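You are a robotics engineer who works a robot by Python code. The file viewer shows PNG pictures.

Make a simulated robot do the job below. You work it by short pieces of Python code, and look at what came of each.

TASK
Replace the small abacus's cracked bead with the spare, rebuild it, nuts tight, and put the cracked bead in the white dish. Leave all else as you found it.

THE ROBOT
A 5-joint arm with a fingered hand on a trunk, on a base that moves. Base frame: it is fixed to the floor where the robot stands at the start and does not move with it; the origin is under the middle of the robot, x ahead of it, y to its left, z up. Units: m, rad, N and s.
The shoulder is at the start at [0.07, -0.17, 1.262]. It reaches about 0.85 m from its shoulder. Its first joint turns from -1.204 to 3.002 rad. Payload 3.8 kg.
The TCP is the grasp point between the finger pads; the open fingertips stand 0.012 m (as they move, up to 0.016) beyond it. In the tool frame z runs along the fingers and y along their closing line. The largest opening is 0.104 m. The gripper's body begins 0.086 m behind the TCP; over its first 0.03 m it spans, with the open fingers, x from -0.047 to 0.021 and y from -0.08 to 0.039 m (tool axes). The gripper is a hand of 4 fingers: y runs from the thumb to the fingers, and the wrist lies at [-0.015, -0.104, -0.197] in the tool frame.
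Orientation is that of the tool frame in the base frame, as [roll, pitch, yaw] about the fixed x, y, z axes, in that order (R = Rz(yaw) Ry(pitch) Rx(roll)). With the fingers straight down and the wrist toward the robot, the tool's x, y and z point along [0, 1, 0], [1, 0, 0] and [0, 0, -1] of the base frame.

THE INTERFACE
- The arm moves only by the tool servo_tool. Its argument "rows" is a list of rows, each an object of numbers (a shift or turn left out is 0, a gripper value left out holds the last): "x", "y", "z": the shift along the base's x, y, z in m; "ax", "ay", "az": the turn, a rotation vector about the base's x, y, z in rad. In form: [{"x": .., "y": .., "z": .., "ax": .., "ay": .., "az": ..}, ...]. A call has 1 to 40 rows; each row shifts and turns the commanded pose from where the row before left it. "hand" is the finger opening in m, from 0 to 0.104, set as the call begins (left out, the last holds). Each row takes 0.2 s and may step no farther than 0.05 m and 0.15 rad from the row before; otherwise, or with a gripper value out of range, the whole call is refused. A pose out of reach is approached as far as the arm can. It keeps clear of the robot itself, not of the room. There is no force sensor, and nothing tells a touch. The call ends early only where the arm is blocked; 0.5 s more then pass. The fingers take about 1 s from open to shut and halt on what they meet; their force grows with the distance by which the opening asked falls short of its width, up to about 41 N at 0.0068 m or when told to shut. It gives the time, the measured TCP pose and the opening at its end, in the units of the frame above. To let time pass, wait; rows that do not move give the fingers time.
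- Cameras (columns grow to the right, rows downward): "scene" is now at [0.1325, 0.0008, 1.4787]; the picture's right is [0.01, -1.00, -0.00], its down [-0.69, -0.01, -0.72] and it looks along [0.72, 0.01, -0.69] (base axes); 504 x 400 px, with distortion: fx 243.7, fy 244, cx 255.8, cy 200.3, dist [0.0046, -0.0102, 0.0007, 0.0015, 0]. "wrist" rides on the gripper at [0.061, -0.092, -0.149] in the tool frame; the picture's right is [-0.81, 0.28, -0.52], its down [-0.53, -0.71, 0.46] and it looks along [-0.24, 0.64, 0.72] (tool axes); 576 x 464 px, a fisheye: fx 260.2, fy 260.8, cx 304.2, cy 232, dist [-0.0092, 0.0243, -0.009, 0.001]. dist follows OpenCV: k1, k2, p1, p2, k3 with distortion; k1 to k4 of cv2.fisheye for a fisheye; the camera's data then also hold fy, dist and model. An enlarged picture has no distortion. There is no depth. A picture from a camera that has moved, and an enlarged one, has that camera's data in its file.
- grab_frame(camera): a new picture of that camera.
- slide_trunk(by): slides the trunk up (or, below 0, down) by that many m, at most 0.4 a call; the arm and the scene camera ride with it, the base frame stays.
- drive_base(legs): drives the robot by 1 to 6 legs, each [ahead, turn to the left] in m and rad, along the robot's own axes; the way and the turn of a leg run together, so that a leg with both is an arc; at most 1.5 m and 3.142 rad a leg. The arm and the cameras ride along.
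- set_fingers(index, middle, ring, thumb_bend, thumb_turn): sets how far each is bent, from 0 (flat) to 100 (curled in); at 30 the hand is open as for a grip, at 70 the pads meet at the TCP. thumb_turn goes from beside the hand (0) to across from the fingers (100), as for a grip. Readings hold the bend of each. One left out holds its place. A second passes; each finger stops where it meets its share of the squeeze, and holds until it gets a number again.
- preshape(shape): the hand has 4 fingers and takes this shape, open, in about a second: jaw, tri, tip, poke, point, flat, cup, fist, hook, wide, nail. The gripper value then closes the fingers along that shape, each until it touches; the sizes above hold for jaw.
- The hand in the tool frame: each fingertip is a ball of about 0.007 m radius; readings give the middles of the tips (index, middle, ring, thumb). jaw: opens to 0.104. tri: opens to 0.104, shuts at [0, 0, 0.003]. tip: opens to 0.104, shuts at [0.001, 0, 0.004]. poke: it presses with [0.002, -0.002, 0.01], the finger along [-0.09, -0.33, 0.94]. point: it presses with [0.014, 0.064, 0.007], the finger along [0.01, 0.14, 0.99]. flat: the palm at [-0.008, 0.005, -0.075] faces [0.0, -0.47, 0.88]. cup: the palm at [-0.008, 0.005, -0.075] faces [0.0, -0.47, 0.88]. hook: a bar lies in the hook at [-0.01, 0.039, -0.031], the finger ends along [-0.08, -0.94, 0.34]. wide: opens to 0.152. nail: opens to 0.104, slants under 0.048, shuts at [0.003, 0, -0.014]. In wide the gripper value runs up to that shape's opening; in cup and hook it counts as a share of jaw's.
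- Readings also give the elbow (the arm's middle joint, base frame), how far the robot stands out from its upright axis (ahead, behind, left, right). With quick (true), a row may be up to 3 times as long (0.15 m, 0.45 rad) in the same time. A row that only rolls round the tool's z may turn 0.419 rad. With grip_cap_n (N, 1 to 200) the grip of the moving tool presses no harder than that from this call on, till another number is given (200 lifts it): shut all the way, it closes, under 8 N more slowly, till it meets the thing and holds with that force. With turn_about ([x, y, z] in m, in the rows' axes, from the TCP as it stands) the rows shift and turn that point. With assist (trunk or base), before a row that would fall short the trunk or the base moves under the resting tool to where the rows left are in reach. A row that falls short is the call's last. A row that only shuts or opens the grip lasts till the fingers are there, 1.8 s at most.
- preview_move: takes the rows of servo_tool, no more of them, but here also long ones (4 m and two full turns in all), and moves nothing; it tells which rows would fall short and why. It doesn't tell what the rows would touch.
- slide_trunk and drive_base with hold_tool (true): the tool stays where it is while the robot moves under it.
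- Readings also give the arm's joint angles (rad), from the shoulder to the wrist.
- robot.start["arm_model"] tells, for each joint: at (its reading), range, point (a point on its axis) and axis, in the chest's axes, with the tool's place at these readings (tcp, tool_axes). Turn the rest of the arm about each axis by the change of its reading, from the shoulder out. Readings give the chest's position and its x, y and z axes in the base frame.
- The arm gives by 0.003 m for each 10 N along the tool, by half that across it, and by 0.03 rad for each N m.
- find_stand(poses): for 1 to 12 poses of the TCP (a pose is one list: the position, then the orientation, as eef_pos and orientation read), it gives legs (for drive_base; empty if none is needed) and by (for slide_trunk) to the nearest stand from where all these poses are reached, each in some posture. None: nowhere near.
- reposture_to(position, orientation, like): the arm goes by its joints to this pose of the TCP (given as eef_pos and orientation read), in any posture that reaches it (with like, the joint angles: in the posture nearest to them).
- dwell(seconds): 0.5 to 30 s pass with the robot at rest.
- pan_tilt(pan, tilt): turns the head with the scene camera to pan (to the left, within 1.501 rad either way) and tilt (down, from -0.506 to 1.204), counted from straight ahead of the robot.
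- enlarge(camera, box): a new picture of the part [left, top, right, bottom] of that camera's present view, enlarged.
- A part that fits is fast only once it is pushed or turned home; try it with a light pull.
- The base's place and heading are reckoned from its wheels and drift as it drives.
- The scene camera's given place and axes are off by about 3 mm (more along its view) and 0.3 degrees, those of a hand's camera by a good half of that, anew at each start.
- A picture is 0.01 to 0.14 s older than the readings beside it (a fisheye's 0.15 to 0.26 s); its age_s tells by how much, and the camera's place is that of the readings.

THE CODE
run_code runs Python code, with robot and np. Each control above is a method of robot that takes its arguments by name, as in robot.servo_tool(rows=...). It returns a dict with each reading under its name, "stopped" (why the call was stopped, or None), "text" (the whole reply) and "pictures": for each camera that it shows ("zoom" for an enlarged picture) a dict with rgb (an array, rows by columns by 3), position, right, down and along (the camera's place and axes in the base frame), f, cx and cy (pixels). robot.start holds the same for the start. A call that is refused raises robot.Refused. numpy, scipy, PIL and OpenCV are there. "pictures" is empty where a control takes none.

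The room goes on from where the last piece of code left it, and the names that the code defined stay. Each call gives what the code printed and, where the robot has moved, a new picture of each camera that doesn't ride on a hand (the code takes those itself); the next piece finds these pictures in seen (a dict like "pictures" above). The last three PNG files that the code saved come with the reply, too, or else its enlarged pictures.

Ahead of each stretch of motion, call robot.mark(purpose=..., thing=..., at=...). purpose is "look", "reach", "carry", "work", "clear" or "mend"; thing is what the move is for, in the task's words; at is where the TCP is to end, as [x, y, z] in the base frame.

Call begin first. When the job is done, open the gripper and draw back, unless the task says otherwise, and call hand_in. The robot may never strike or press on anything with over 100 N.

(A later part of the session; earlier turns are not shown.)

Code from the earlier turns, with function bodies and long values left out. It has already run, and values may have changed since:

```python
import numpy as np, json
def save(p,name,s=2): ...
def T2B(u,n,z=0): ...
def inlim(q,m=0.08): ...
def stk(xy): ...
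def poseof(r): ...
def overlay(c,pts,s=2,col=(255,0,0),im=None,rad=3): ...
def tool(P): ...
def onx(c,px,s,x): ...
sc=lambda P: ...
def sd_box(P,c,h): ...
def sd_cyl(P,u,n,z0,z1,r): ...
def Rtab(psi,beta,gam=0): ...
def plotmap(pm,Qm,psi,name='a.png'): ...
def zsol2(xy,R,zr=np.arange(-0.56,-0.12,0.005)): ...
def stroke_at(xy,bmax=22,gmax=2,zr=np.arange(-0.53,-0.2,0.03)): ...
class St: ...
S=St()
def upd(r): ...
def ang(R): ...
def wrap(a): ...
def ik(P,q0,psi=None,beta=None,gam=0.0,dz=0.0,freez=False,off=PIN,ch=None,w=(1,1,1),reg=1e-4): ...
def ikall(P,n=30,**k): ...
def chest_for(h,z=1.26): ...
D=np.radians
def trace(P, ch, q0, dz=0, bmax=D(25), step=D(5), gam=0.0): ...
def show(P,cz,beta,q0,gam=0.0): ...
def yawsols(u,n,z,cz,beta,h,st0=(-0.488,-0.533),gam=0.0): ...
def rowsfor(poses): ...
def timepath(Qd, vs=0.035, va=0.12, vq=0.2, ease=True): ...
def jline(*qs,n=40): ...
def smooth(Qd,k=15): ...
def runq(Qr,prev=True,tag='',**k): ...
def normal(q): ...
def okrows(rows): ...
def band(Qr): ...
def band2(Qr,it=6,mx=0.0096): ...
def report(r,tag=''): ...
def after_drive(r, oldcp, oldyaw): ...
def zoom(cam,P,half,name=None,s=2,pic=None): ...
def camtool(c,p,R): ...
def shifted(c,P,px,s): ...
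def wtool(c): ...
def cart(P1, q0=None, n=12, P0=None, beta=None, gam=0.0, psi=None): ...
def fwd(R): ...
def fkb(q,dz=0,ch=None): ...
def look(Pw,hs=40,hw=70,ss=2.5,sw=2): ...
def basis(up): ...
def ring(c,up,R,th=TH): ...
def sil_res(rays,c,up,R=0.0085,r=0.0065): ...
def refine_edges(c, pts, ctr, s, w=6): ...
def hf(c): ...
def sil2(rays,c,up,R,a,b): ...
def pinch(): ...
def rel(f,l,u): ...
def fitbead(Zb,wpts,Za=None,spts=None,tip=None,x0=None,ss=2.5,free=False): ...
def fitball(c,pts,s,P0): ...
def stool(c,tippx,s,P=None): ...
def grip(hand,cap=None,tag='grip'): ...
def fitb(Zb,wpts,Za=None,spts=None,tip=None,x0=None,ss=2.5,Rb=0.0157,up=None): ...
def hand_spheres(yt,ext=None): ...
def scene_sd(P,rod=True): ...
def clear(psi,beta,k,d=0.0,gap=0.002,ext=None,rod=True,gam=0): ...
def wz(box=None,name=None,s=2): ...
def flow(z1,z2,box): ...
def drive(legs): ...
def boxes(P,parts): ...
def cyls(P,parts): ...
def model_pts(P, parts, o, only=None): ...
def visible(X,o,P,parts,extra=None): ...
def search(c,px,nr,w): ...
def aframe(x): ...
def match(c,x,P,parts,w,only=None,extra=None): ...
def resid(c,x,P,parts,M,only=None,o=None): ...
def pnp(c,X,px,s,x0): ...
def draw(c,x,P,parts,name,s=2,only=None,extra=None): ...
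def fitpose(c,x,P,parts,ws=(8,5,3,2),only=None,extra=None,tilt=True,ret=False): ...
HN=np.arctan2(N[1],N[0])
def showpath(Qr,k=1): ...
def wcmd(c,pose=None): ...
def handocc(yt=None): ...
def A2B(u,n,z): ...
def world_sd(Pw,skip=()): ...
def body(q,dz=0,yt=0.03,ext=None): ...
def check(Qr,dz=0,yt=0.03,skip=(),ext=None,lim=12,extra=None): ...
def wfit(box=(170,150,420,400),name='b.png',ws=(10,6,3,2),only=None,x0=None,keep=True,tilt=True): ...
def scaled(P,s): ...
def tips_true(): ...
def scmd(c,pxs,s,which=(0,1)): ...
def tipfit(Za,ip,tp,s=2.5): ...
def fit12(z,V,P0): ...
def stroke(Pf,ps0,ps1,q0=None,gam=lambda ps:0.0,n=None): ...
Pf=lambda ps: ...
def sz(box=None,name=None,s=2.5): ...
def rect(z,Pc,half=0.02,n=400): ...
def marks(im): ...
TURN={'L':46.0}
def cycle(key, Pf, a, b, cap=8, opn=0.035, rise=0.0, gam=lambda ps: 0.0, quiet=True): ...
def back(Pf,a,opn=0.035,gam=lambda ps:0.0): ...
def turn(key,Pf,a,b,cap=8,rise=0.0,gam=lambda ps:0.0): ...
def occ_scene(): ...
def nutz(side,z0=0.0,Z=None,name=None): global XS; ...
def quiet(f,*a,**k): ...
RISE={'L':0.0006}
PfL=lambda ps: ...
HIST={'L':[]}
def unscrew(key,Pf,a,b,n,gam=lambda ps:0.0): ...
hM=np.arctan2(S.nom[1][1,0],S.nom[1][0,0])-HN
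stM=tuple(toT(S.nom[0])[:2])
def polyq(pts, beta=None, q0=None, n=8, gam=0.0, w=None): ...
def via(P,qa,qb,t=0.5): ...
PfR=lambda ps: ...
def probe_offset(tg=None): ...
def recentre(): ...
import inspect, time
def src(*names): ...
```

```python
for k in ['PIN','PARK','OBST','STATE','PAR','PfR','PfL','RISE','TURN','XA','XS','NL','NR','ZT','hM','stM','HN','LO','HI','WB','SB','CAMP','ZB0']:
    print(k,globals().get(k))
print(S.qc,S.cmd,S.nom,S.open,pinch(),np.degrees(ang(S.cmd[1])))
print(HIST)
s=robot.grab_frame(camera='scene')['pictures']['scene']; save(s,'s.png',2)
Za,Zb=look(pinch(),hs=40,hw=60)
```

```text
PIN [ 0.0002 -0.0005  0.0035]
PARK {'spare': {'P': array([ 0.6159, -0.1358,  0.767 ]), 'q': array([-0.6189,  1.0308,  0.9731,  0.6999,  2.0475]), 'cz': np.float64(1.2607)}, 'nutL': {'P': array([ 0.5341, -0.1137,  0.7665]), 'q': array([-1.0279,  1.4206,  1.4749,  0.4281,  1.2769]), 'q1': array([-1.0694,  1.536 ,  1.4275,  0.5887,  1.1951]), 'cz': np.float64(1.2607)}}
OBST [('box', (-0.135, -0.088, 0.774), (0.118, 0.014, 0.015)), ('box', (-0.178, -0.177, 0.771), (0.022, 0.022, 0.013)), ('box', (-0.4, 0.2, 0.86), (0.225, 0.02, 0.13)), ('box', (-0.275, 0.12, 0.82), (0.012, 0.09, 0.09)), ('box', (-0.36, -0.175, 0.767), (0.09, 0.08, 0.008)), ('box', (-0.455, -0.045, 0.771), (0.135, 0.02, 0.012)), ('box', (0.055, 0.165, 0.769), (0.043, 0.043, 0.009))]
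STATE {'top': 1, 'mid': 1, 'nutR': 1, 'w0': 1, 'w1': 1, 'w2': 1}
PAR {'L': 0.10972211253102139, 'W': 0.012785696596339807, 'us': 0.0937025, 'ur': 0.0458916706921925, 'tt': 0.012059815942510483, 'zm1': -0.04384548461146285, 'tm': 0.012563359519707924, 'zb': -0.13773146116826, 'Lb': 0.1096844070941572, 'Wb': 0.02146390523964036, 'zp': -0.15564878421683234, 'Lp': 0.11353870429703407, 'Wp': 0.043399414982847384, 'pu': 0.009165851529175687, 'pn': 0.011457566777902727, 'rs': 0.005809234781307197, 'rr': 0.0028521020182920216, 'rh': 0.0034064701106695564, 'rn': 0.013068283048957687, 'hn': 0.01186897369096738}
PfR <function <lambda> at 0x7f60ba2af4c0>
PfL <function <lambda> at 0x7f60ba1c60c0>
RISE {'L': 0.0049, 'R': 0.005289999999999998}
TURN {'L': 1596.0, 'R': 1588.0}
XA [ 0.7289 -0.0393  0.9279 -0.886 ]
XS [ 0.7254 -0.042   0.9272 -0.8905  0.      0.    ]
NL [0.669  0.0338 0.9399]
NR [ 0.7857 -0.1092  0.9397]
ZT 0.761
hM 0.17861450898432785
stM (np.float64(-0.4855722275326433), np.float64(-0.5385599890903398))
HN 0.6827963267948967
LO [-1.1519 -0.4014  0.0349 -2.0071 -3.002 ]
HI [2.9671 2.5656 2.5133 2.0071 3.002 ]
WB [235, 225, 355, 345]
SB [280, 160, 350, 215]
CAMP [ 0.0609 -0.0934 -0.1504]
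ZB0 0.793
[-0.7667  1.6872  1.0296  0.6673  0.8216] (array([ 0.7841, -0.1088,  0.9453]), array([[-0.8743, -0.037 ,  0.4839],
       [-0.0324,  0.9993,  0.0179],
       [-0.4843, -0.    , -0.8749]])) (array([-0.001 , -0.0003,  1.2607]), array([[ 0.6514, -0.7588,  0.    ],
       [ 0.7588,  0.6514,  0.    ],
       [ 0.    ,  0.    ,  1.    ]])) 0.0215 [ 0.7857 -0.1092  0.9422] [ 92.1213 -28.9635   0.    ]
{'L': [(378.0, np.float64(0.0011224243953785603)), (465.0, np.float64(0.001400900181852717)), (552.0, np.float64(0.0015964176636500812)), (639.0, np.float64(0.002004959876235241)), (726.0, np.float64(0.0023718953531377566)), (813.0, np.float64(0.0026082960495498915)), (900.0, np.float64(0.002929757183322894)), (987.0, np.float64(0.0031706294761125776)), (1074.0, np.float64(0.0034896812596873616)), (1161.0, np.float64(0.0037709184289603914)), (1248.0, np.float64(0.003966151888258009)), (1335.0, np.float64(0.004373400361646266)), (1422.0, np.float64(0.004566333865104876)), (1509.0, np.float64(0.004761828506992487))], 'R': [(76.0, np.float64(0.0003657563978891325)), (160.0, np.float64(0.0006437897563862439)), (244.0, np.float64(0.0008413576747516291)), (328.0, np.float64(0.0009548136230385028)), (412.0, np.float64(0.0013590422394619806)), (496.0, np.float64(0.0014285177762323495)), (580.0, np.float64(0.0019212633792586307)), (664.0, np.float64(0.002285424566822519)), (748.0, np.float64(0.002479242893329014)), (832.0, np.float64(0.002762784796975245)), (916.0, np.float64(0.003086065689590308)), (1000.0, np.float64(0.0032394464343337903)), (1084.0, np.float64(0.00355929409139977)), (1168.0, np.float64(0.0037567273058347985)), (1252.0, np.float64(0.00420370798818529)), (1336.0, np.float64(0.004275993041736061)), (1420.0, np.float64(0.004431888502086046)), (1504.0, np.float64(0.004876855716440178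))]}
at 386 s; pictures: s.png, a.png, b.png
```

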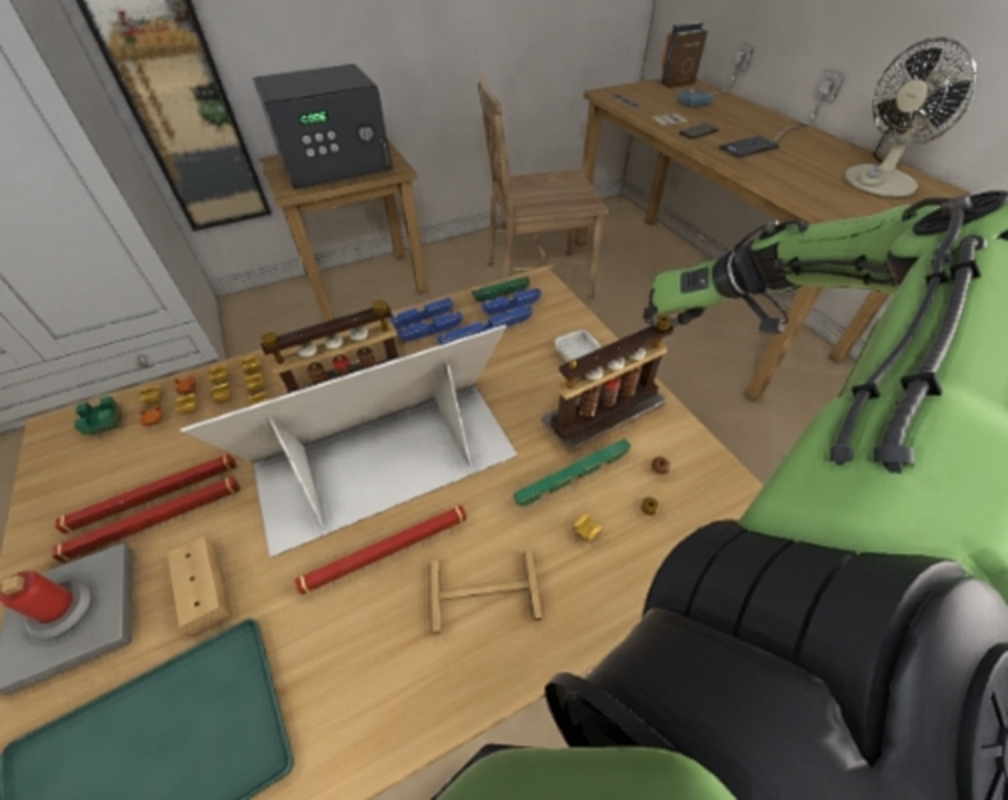

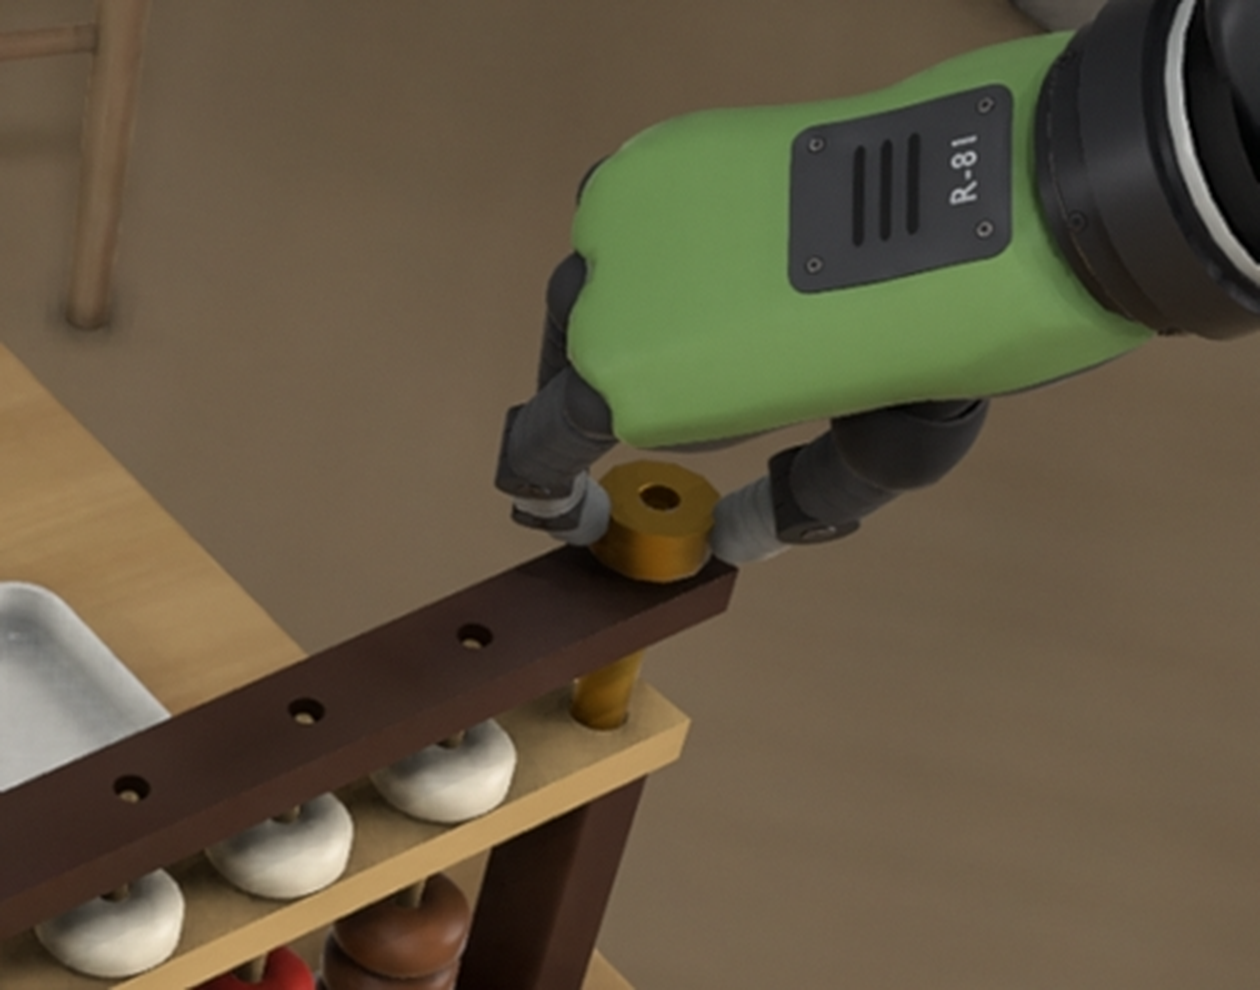

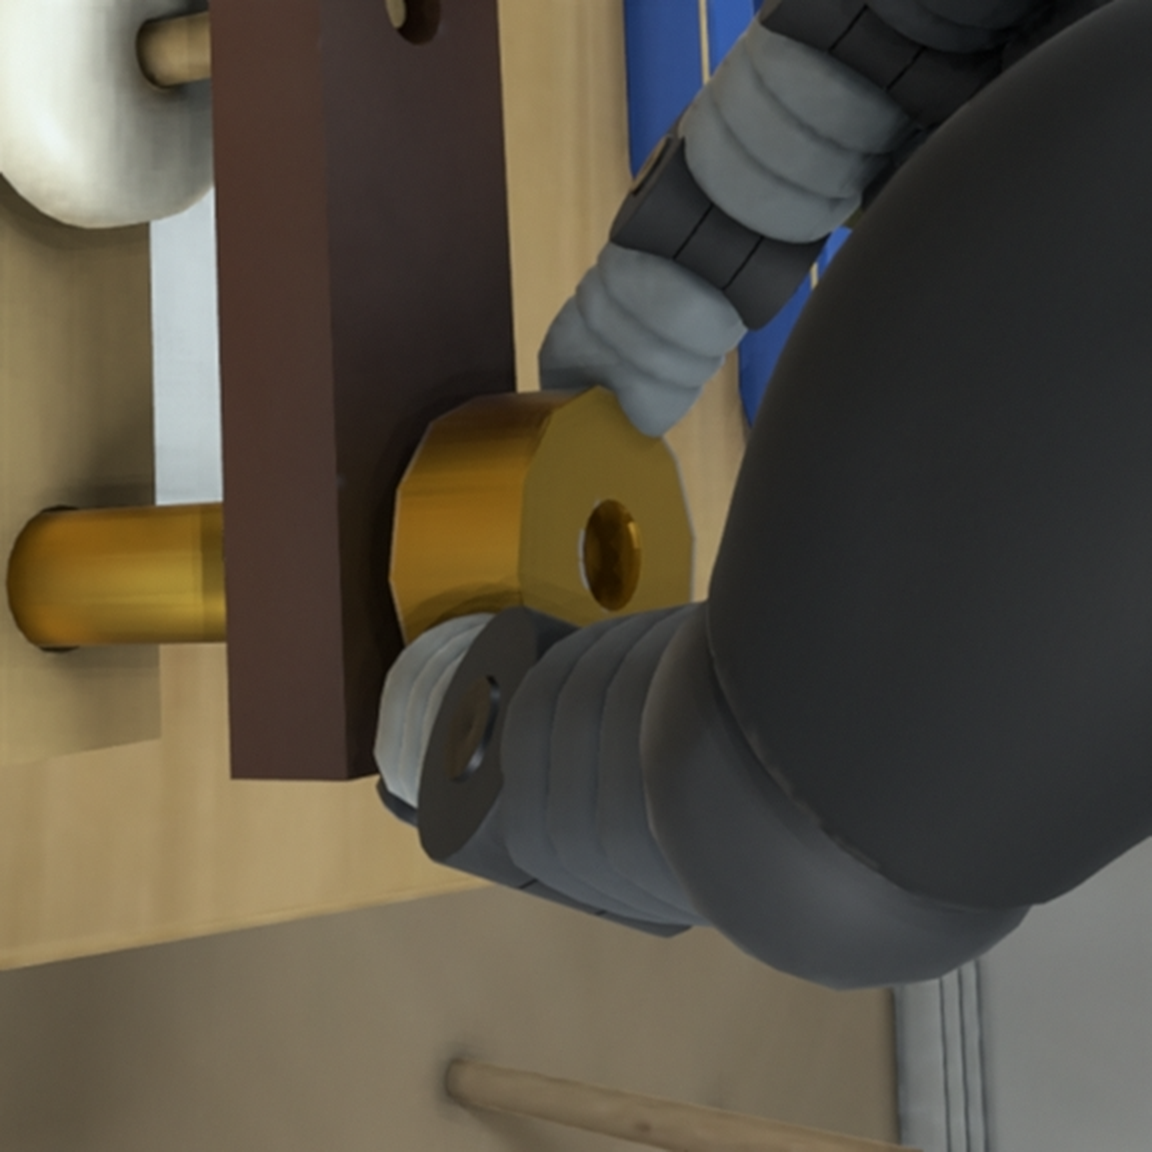

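```python
print(nutz('R',0.005))
for ps in range(-31,54,7):
    q,_,e=ik(PfR(ps),S.qc,psi=HN+D(ps)); print(ps,np.degrees(ang(fkb(q)[1])).round(1),q.round(2),round(e,4),PfR(ps).round(4))
for (u,n) in [(-0.015,-0.205),(-0.02,-0.2)]:
    for b in (-10,0,5,10,15):
        print(u,n,b,[(p,q.round(2).tolist()) for p,q in yawsols(u,n,0.7705,1.2607,D(b),hM,stM)])
```

```text
(np.float64(0.004918389935272305), array([0.  , 0.08, 0.  ]))
-31 [ 8.1 29.2 -0. ] [-0.78  1.65  1.01  0.46  2.5 ] 0.0 [ 0.7857 -0.1092  0.9422]
-24 [15.1 21.7 -0. ] [-0.86  1.72  0.99  0.48  2.41] 0.0 [ 0.7857 -0.1092  0.9422]
-17 [22.1 15.6 -0. ] [-0.9   1.77  0.98  0.51  2.31] 0.0 [ 0.7857 -0.1092  0.9422]
-10 [29.1 10.4 -0. ] [-0.92  1.8   0.97  0.53  2.19] 0.0 [ 0.7857 -0.1092  0.9422]
-3 [36.1  5.8 -0. ] [-0.94  1.82  0.96  0.54  2.07] 0.0 [ 0.7857 -0.1092  0.9422]
4 [43.1  1.5 -0. ] [-0.94  1.83  0.97  0.56  1.93] 0.0 [ 0.7857 -0.1092  0.9422]
11 [50.1 -2.6 -0. ] [-0.93  1.83  0.97  0.57  1.79] 0.0 [ 0.7857 -0.1092  0.9422]
18 [57.1 -6.5 -0. ] [-0.92  1.83  0.98  0.58  1.65] 0.0 [ 0.7857 -0.1092  0.9422]
25 [ 64.1 -10.5  -0. ] [-0.9   1.81  0.99  0.59  1.5 ] 0.0 [ 0.7857 -0.1092  0.9422]
32 [ 71.1 -14.5  -0. ] [-0.88  1.79  1.    0.61  1.34] 0.0 [ 0.7857 -0.1092  0.9422]
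39 [ 78.1 -18.8  -0. ] [-0.85  1.77  1.01  0.62  1.18] 0.0 [ 0.7857 -0.1092  0.9422]
46 [ 85.1 -23.6  -0. ] [-0.81  1.73  1.02  0.64  1.01] 0.0 [ 0.7857 -0.1092  0.9422]
53 [ 92.1 -29.    0. ] [-0.77  1.69  1.03  0.67  0.82] 0.0 [ 0.7857 -0.1092  0.9422]
-0.015 -0.205 -10 []
-0.015 -0.205 0 [(44, [-1.06, 1.44, 1.36, 0.56, 0.94])]
-0.015 -0.205 5 [(34, [-1.04, 1.41, 1.35, 0.54, 1.11])]
-0.015 -0.205 10 [(24, [-1.02, 1.38, 1.33, 0.53, 1.28])]
-0.015 -0.205 15 [(16, [-0.99, 1.35, 1.31, 0.54, 1.41])]
-0.02 -0.2 -10 [(-32, [-1.06, 1.42, 1.93, -0.89, 1.95])]
-0.02 -0.2 0 [(42, [-1.05, 1.43, 1.38, 0.52, 0.96])]
-0.02 -0.2 5 [(32, [-1.03, 1.41, 1.37, 0.5, 1.14])]
-0.02 -0.2 10 [(24, [-1.01, 1.39, 1.35, 0.51, 1.28])]
-0.02 -0.2 15 [(-72, [-1.01, 1.28, 1.93, -0.99, 2.62]), (16, [-0.99, 1.35, 1.33, 0.52, 1.42])]
at 386 s; pictures: 908_zoom.png
```

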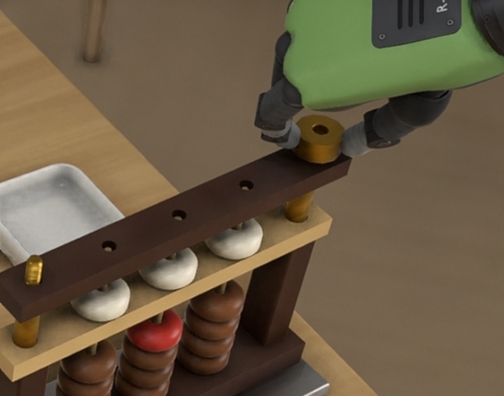

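```python
b0=ang(S.cmd[1])[1]
for (u,n) in [(-0.015,-0.205),(0.0,-0.2),(0.02,-0.2)]:
    for b in (np.degrees(b0),-20,-10):
        print(u,n,round(b),[(p,q.round(2).tolist()) for p,q in yawsols(u,n,0.7705,1.2607,D(b),hM,stM)])
Q=cart(pinch()+[0,0,0.02],beta=b0); showpath(Q,3)
```

```text
-0.015 -0.205 -29 [(82, [-1.03, 1.33, 1.32, 0.74, 0.04]), (-42, [-0.53, 0.9, 1.88, -1.46, 1.17])]
-0.015 -0.205 -20 [(-26, [-0.98, 1.32, 1.96, -1.02, 1.65]), (74, [-1.06, 1.39, 1.35, 0.66, 0.28])]
-0.015 -0.205 -10 []
0.0 -0.2 -29 [(78, [-1.0, 1.31, 1.28, 0.74, 0.08]), (-32, [-0.64, 0.99, 1.88, -1.27, 1.17])]
0.0 -0.2 -20 [(-24, [-0.94, 1.29, 1.9, -0.95, 1.57]), (70, [-1.03, 1.38, 1.31, 0.66, 0.32])]
0.0 -0.2 -10 [(56, [-1.04, 1.42, 1.33, 0.59, 0.65])]
0.02 -0.2 -29 [(74, [-0.97, 1.29, 1.22, 0.75, 0.12]), (-28, [-0.65, 1.02, 1.81, -1.15, 1.15])]
0.02 -0.2 -20 [(66, [-1.01, 1.35, 1.26, 0.68, 0.36])]
0.02 -0.2 -10 [(52, [-1.03, 1.39, 1.27, 0.61, 0.69])]
[0.095 0.003 0.942] [ 53. -29.   0.] [-0.77  1.69  1.03  0.67  0.82]
[0.095 0.003 0.947] [ 55. -29.   0.] [-0.77  1.69  1.01  0.71  0.81]
[0.095 0.003 0.952] [ 56. -29.   0.] [-0.77  1.7   0.99  0.74  0.8 ]
[0.095 0.003 0.957] [ 58. -29.   0.] [-0.77  1.71  0.98  0.78  0.78]
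[0.095 0.003 0.962] [ 59. -29.  -0.] [-0.76  1.71  0.96  0.81  0.77]
[0.095 0.003 0.962] [ 59. -29.  -0.] [-0.76  1.71  0.96  0.81  0.77]
at 386 s; pictures: none, as the robot has not moved
```

```python
robot.mark(purpose='carry',thing='right nut',at=T2B(0.0,-0.205,0.7705).tolist())
runq(timepath(cart(pinch()+[0,0,0.004],beta=b0),vs=0.003),tag='lift4')
print(nutz('R',0.008,name='c.png'))
Za,Zb=look(pinch(),hs=40,hw=60)
```

```text
lift4 t 387.0 stopped None err mm [ 1.2  1.1 -2.4] deg [-0.02  0.03  0.09] q [-0.768  1.689  1.018  0.695  0.808] open 0.0211 chest [ 0.0011 -0.0005  1.2607]
(np.float64(0.008070313255158551), array([ 0.41,  0.33, -0.58]))
at 387 s; pictures: scene, c.png, a.png, b.png
```

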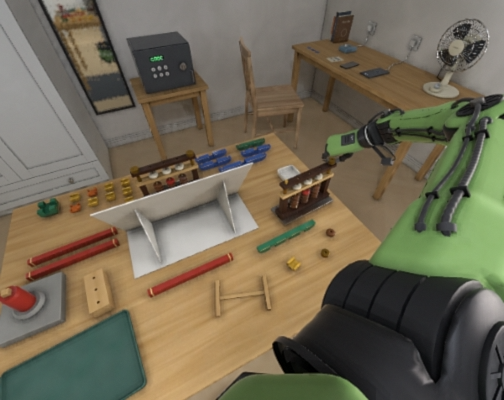

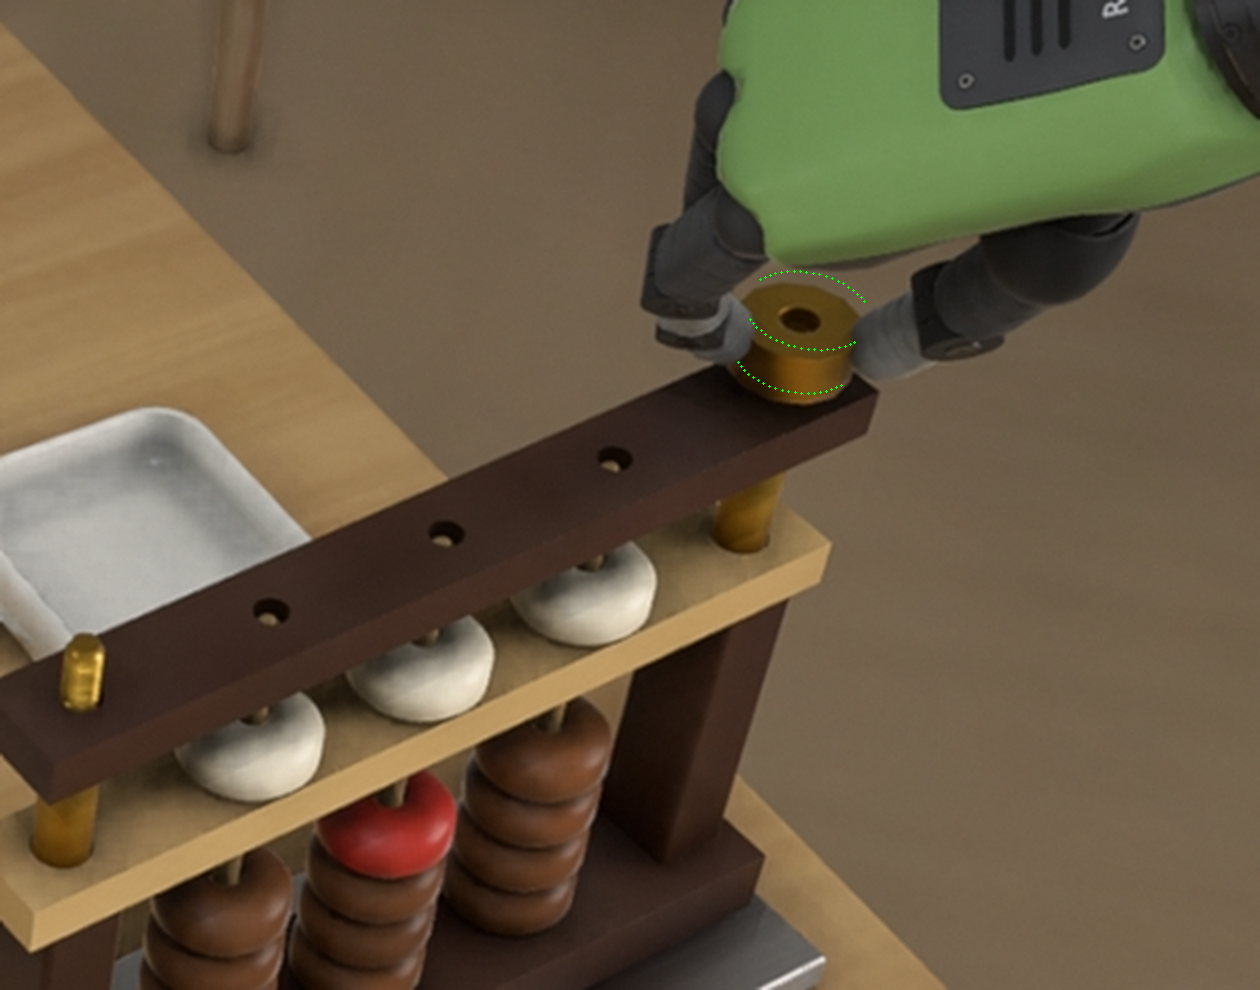

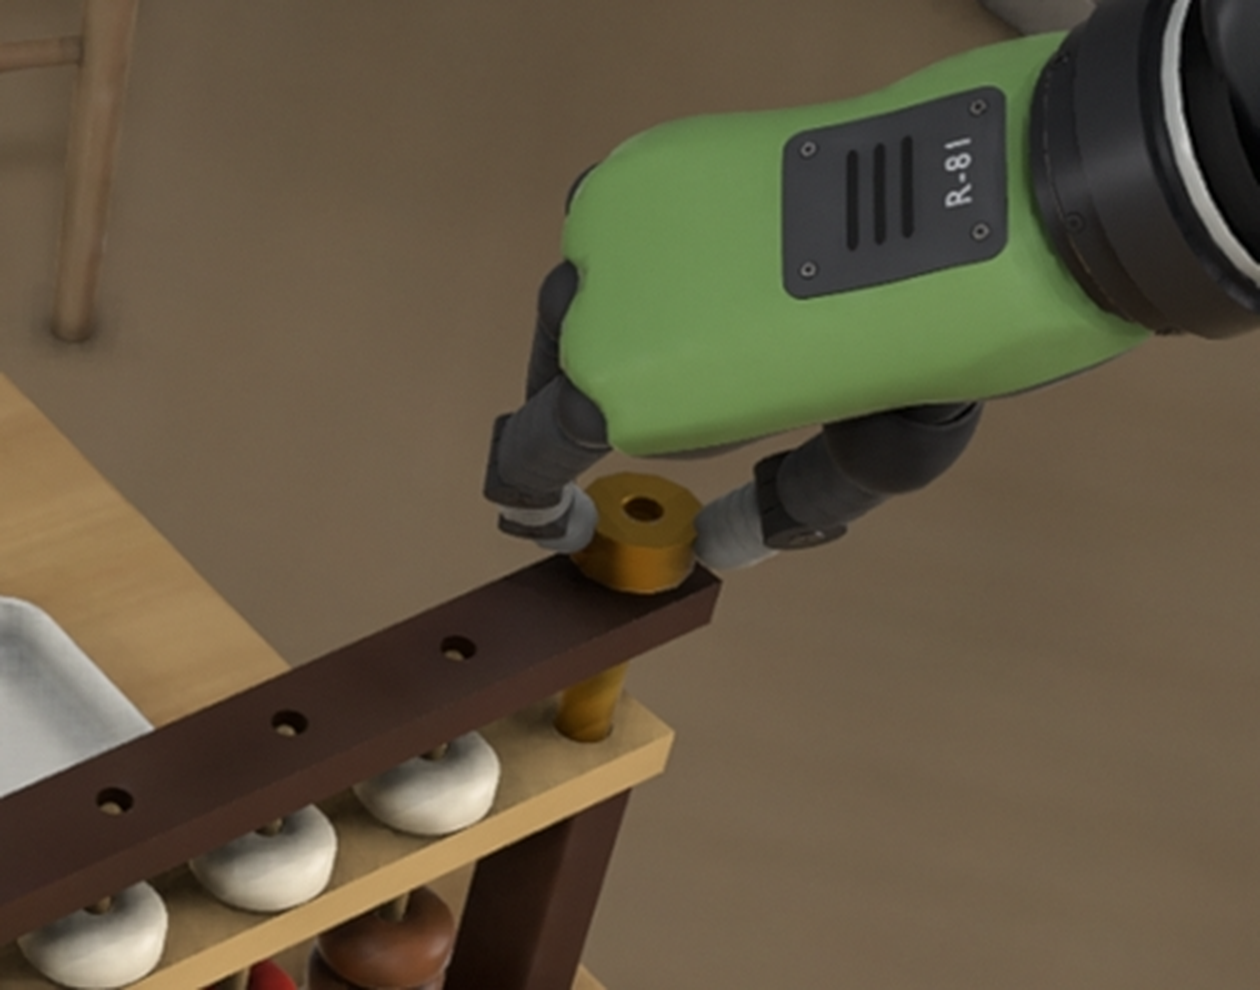

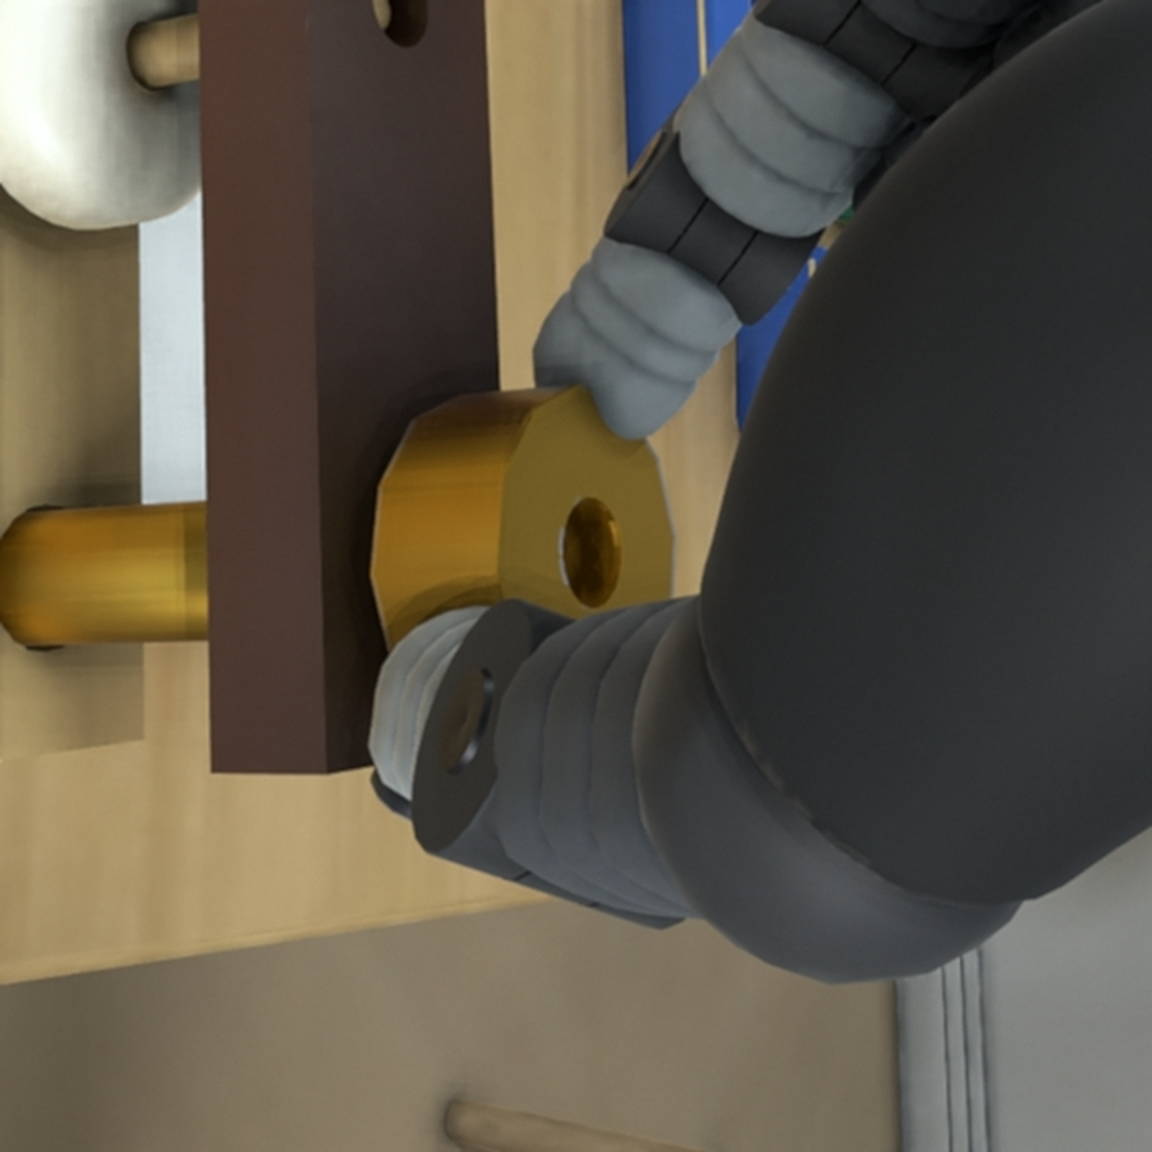

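```python
robot.mark(purpose='work',thing='right nut',at=PfR(0).tolist())
RISE['R']=0.005
back(PfR,-31)
print(nutz('R',0.005))
turn('R',PfR,-31,8,cap=8,rise=0.0003)
print(nutz('R',0.005,name='c.png'))
Za,Zb=look(pinch(),hs=40,hw=60)
```

```text
back t 391.5 stopped None err mm [2.4 1.6 0.3] deg [-0.16  0.01  0.04] q [-0.789  1.653  1.011  0.452  2.503] open 0.0353 chest [0.0008 0.     1.2607]
(np.float64(0.005163645653279368), array([ 0.  , -0.16,  0.  ]))
turn t 394.4 stopped None err mm [ 1.1  0.5 -0.2] deg [-0.35 -0.08 -0.19] q [-0.941  1.836  0.97   0.559  1.859] open 0.0204 chest [-0.0001 -0.0014  1.2603]
(np.float64(0.005681382768545094), array([ 0.65, -0.49, -0.5 ]))
at 394 s; pictures: scene, c.png, a.png, b.png
```

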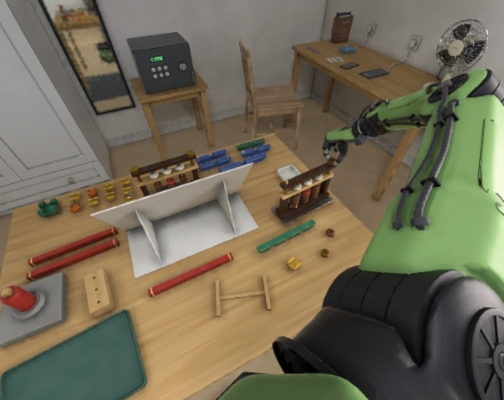

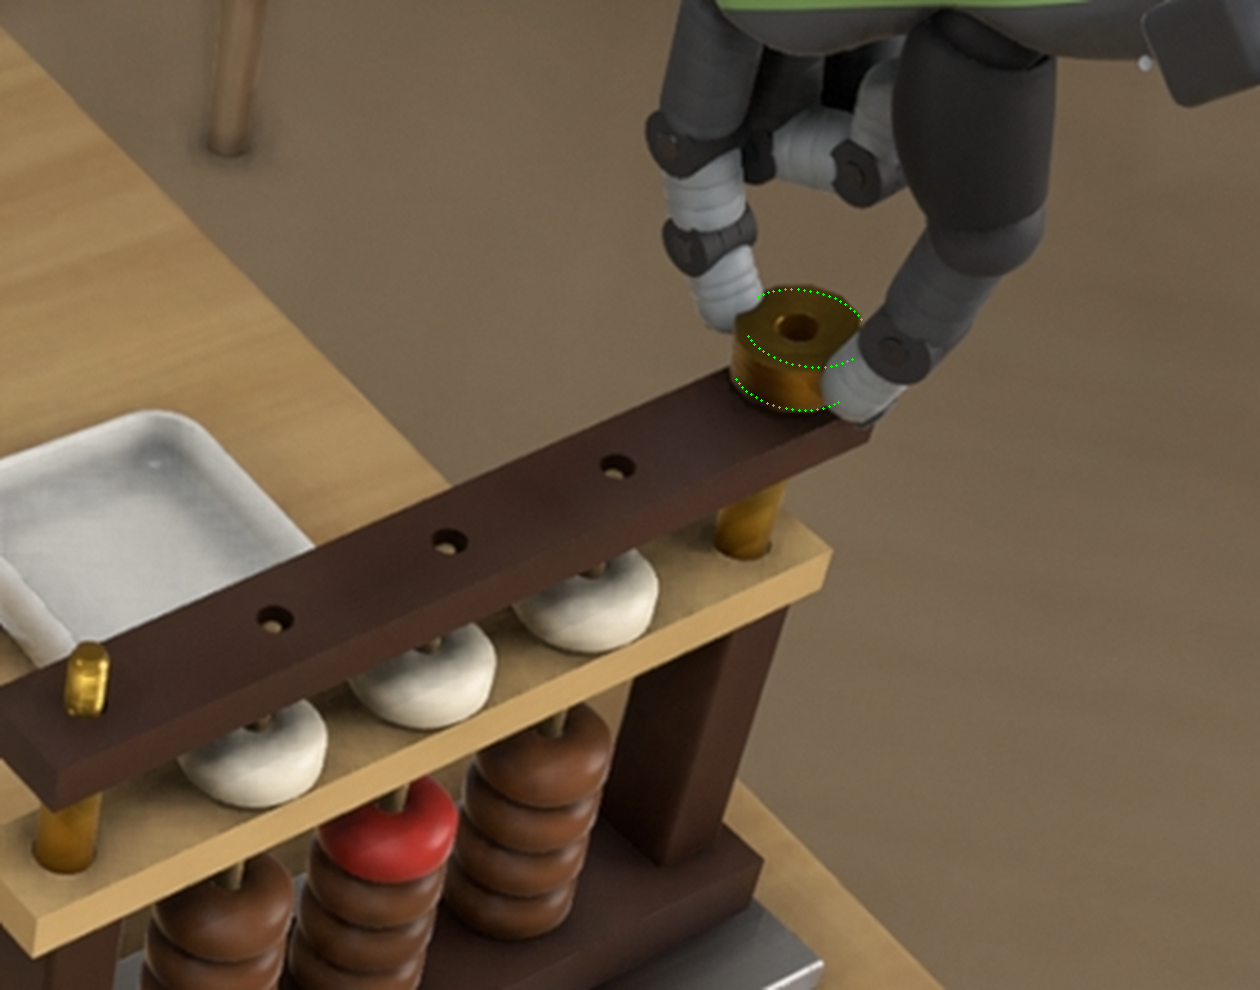

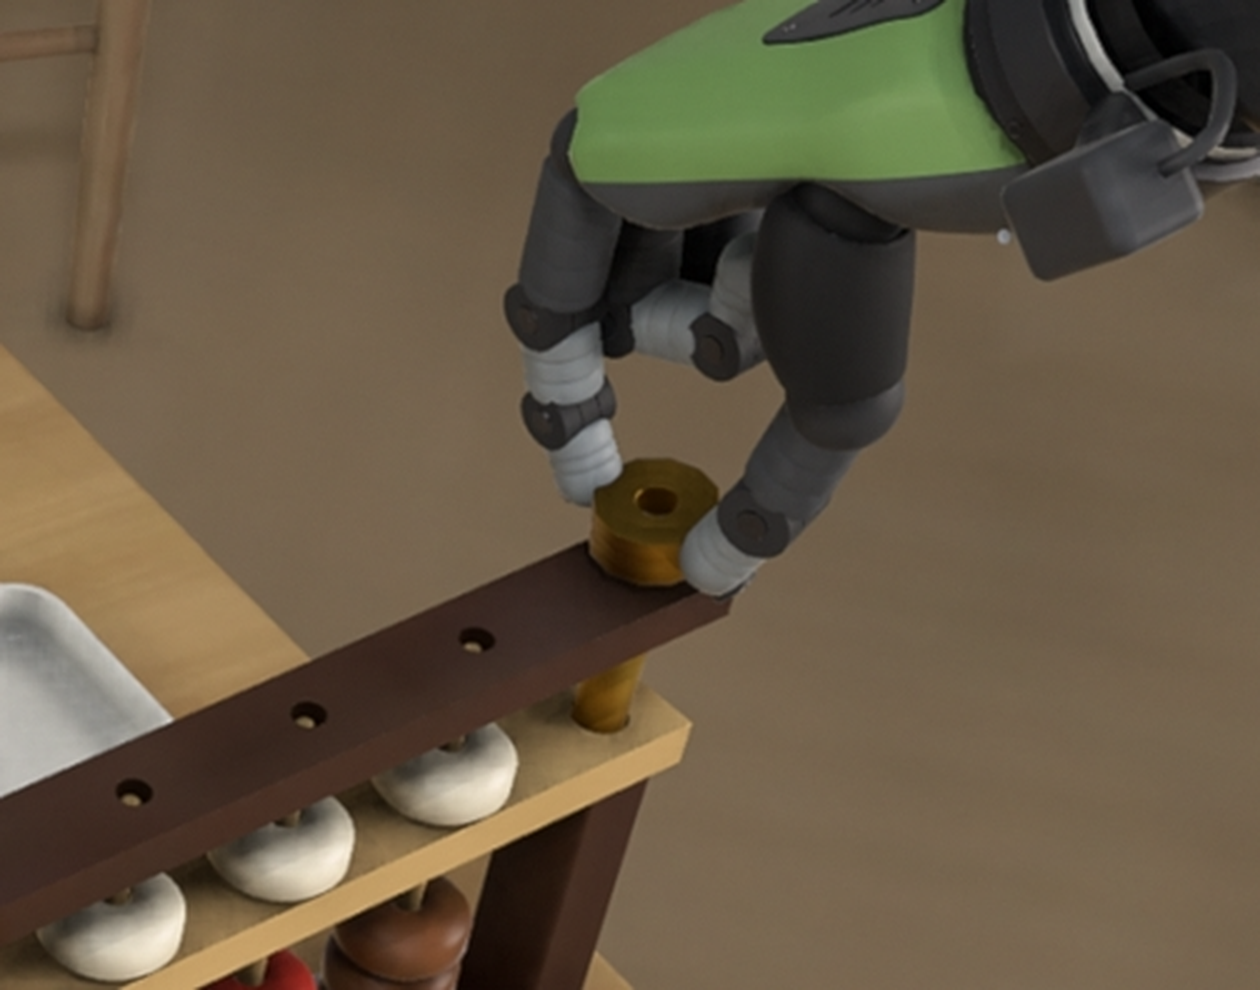

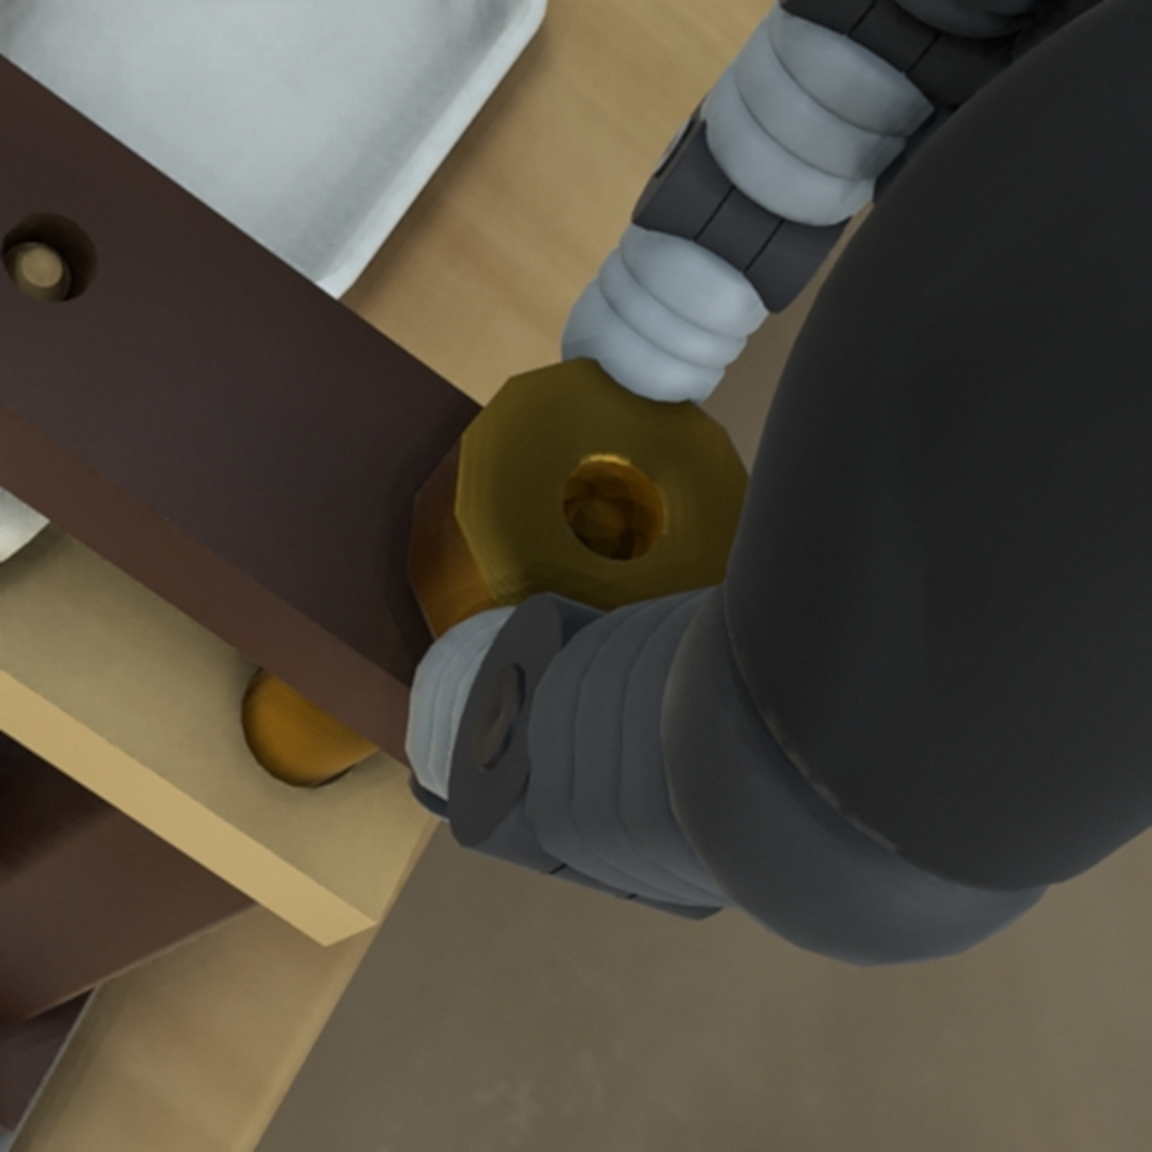

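```python
grip(0.034); print(nutz('R',0.005))
grip(0.0,6)
b0=ang(S.cmd[1])[1]
robot.mark(purpose='carry',thing='right nut',at=T2B(-0.012,-0.205,0.7705).tolist())
runq(timepath(cart(pinch()+[0,0,0.004],beta=b0),vs=0.003),tag='lift4')
print(nutz('R',0.008,name='c.png'),np.degrees(b0))
Zb=zoom('wrist',pinch(),60,'b.png',2)
```

```text
grip t 395.7 stopped None err mm [ 2.9 -0.3  0.2] deg [-0.2   0.09 -0.13] q [-0.939  1.836  0.97   0.559  1.861] open 0.0349 chest [ 0.0004 -0.      1.2622]
[[-0.0002, 0.0238, 0.0029], [-0.0003, -0.0253, 0.0029]] [56.0, 94.0, 96.0, 57.0, 100.0]
(np.float64(0.005165539389792308), array([0., 0., 0.]))
grip t 397.2 stopped None err mm [ 2.6 -0.6  0.2] deg [-0.2   0.09 -0.13] q [-0.939  1.836  0.97   0.559  1.861] open 0.0192 chest [ 0.0001 -0.      1.2622]
[[0.0004, 0.0158, 0.0043], [-0.0003, -0.0196, 0.0033]] [62.0, 96.0, 98.0, 62.0, 100.0]
lift4 t 398.2 stopped None err mm [ 1.6  1.5 -0.8] deg [-0.2   0.09 -0.28] q [-0.935  1.838  0.956  0.588  1.847] open 0.0194 chest [ 0.0003 -0.0003  1.2622]
(np.float64(0.009319214367626704), array([0.  , 0.16, 0.17])) -0.8513030693390611
at 398 s; pictures: scene, c.png, b.png
```

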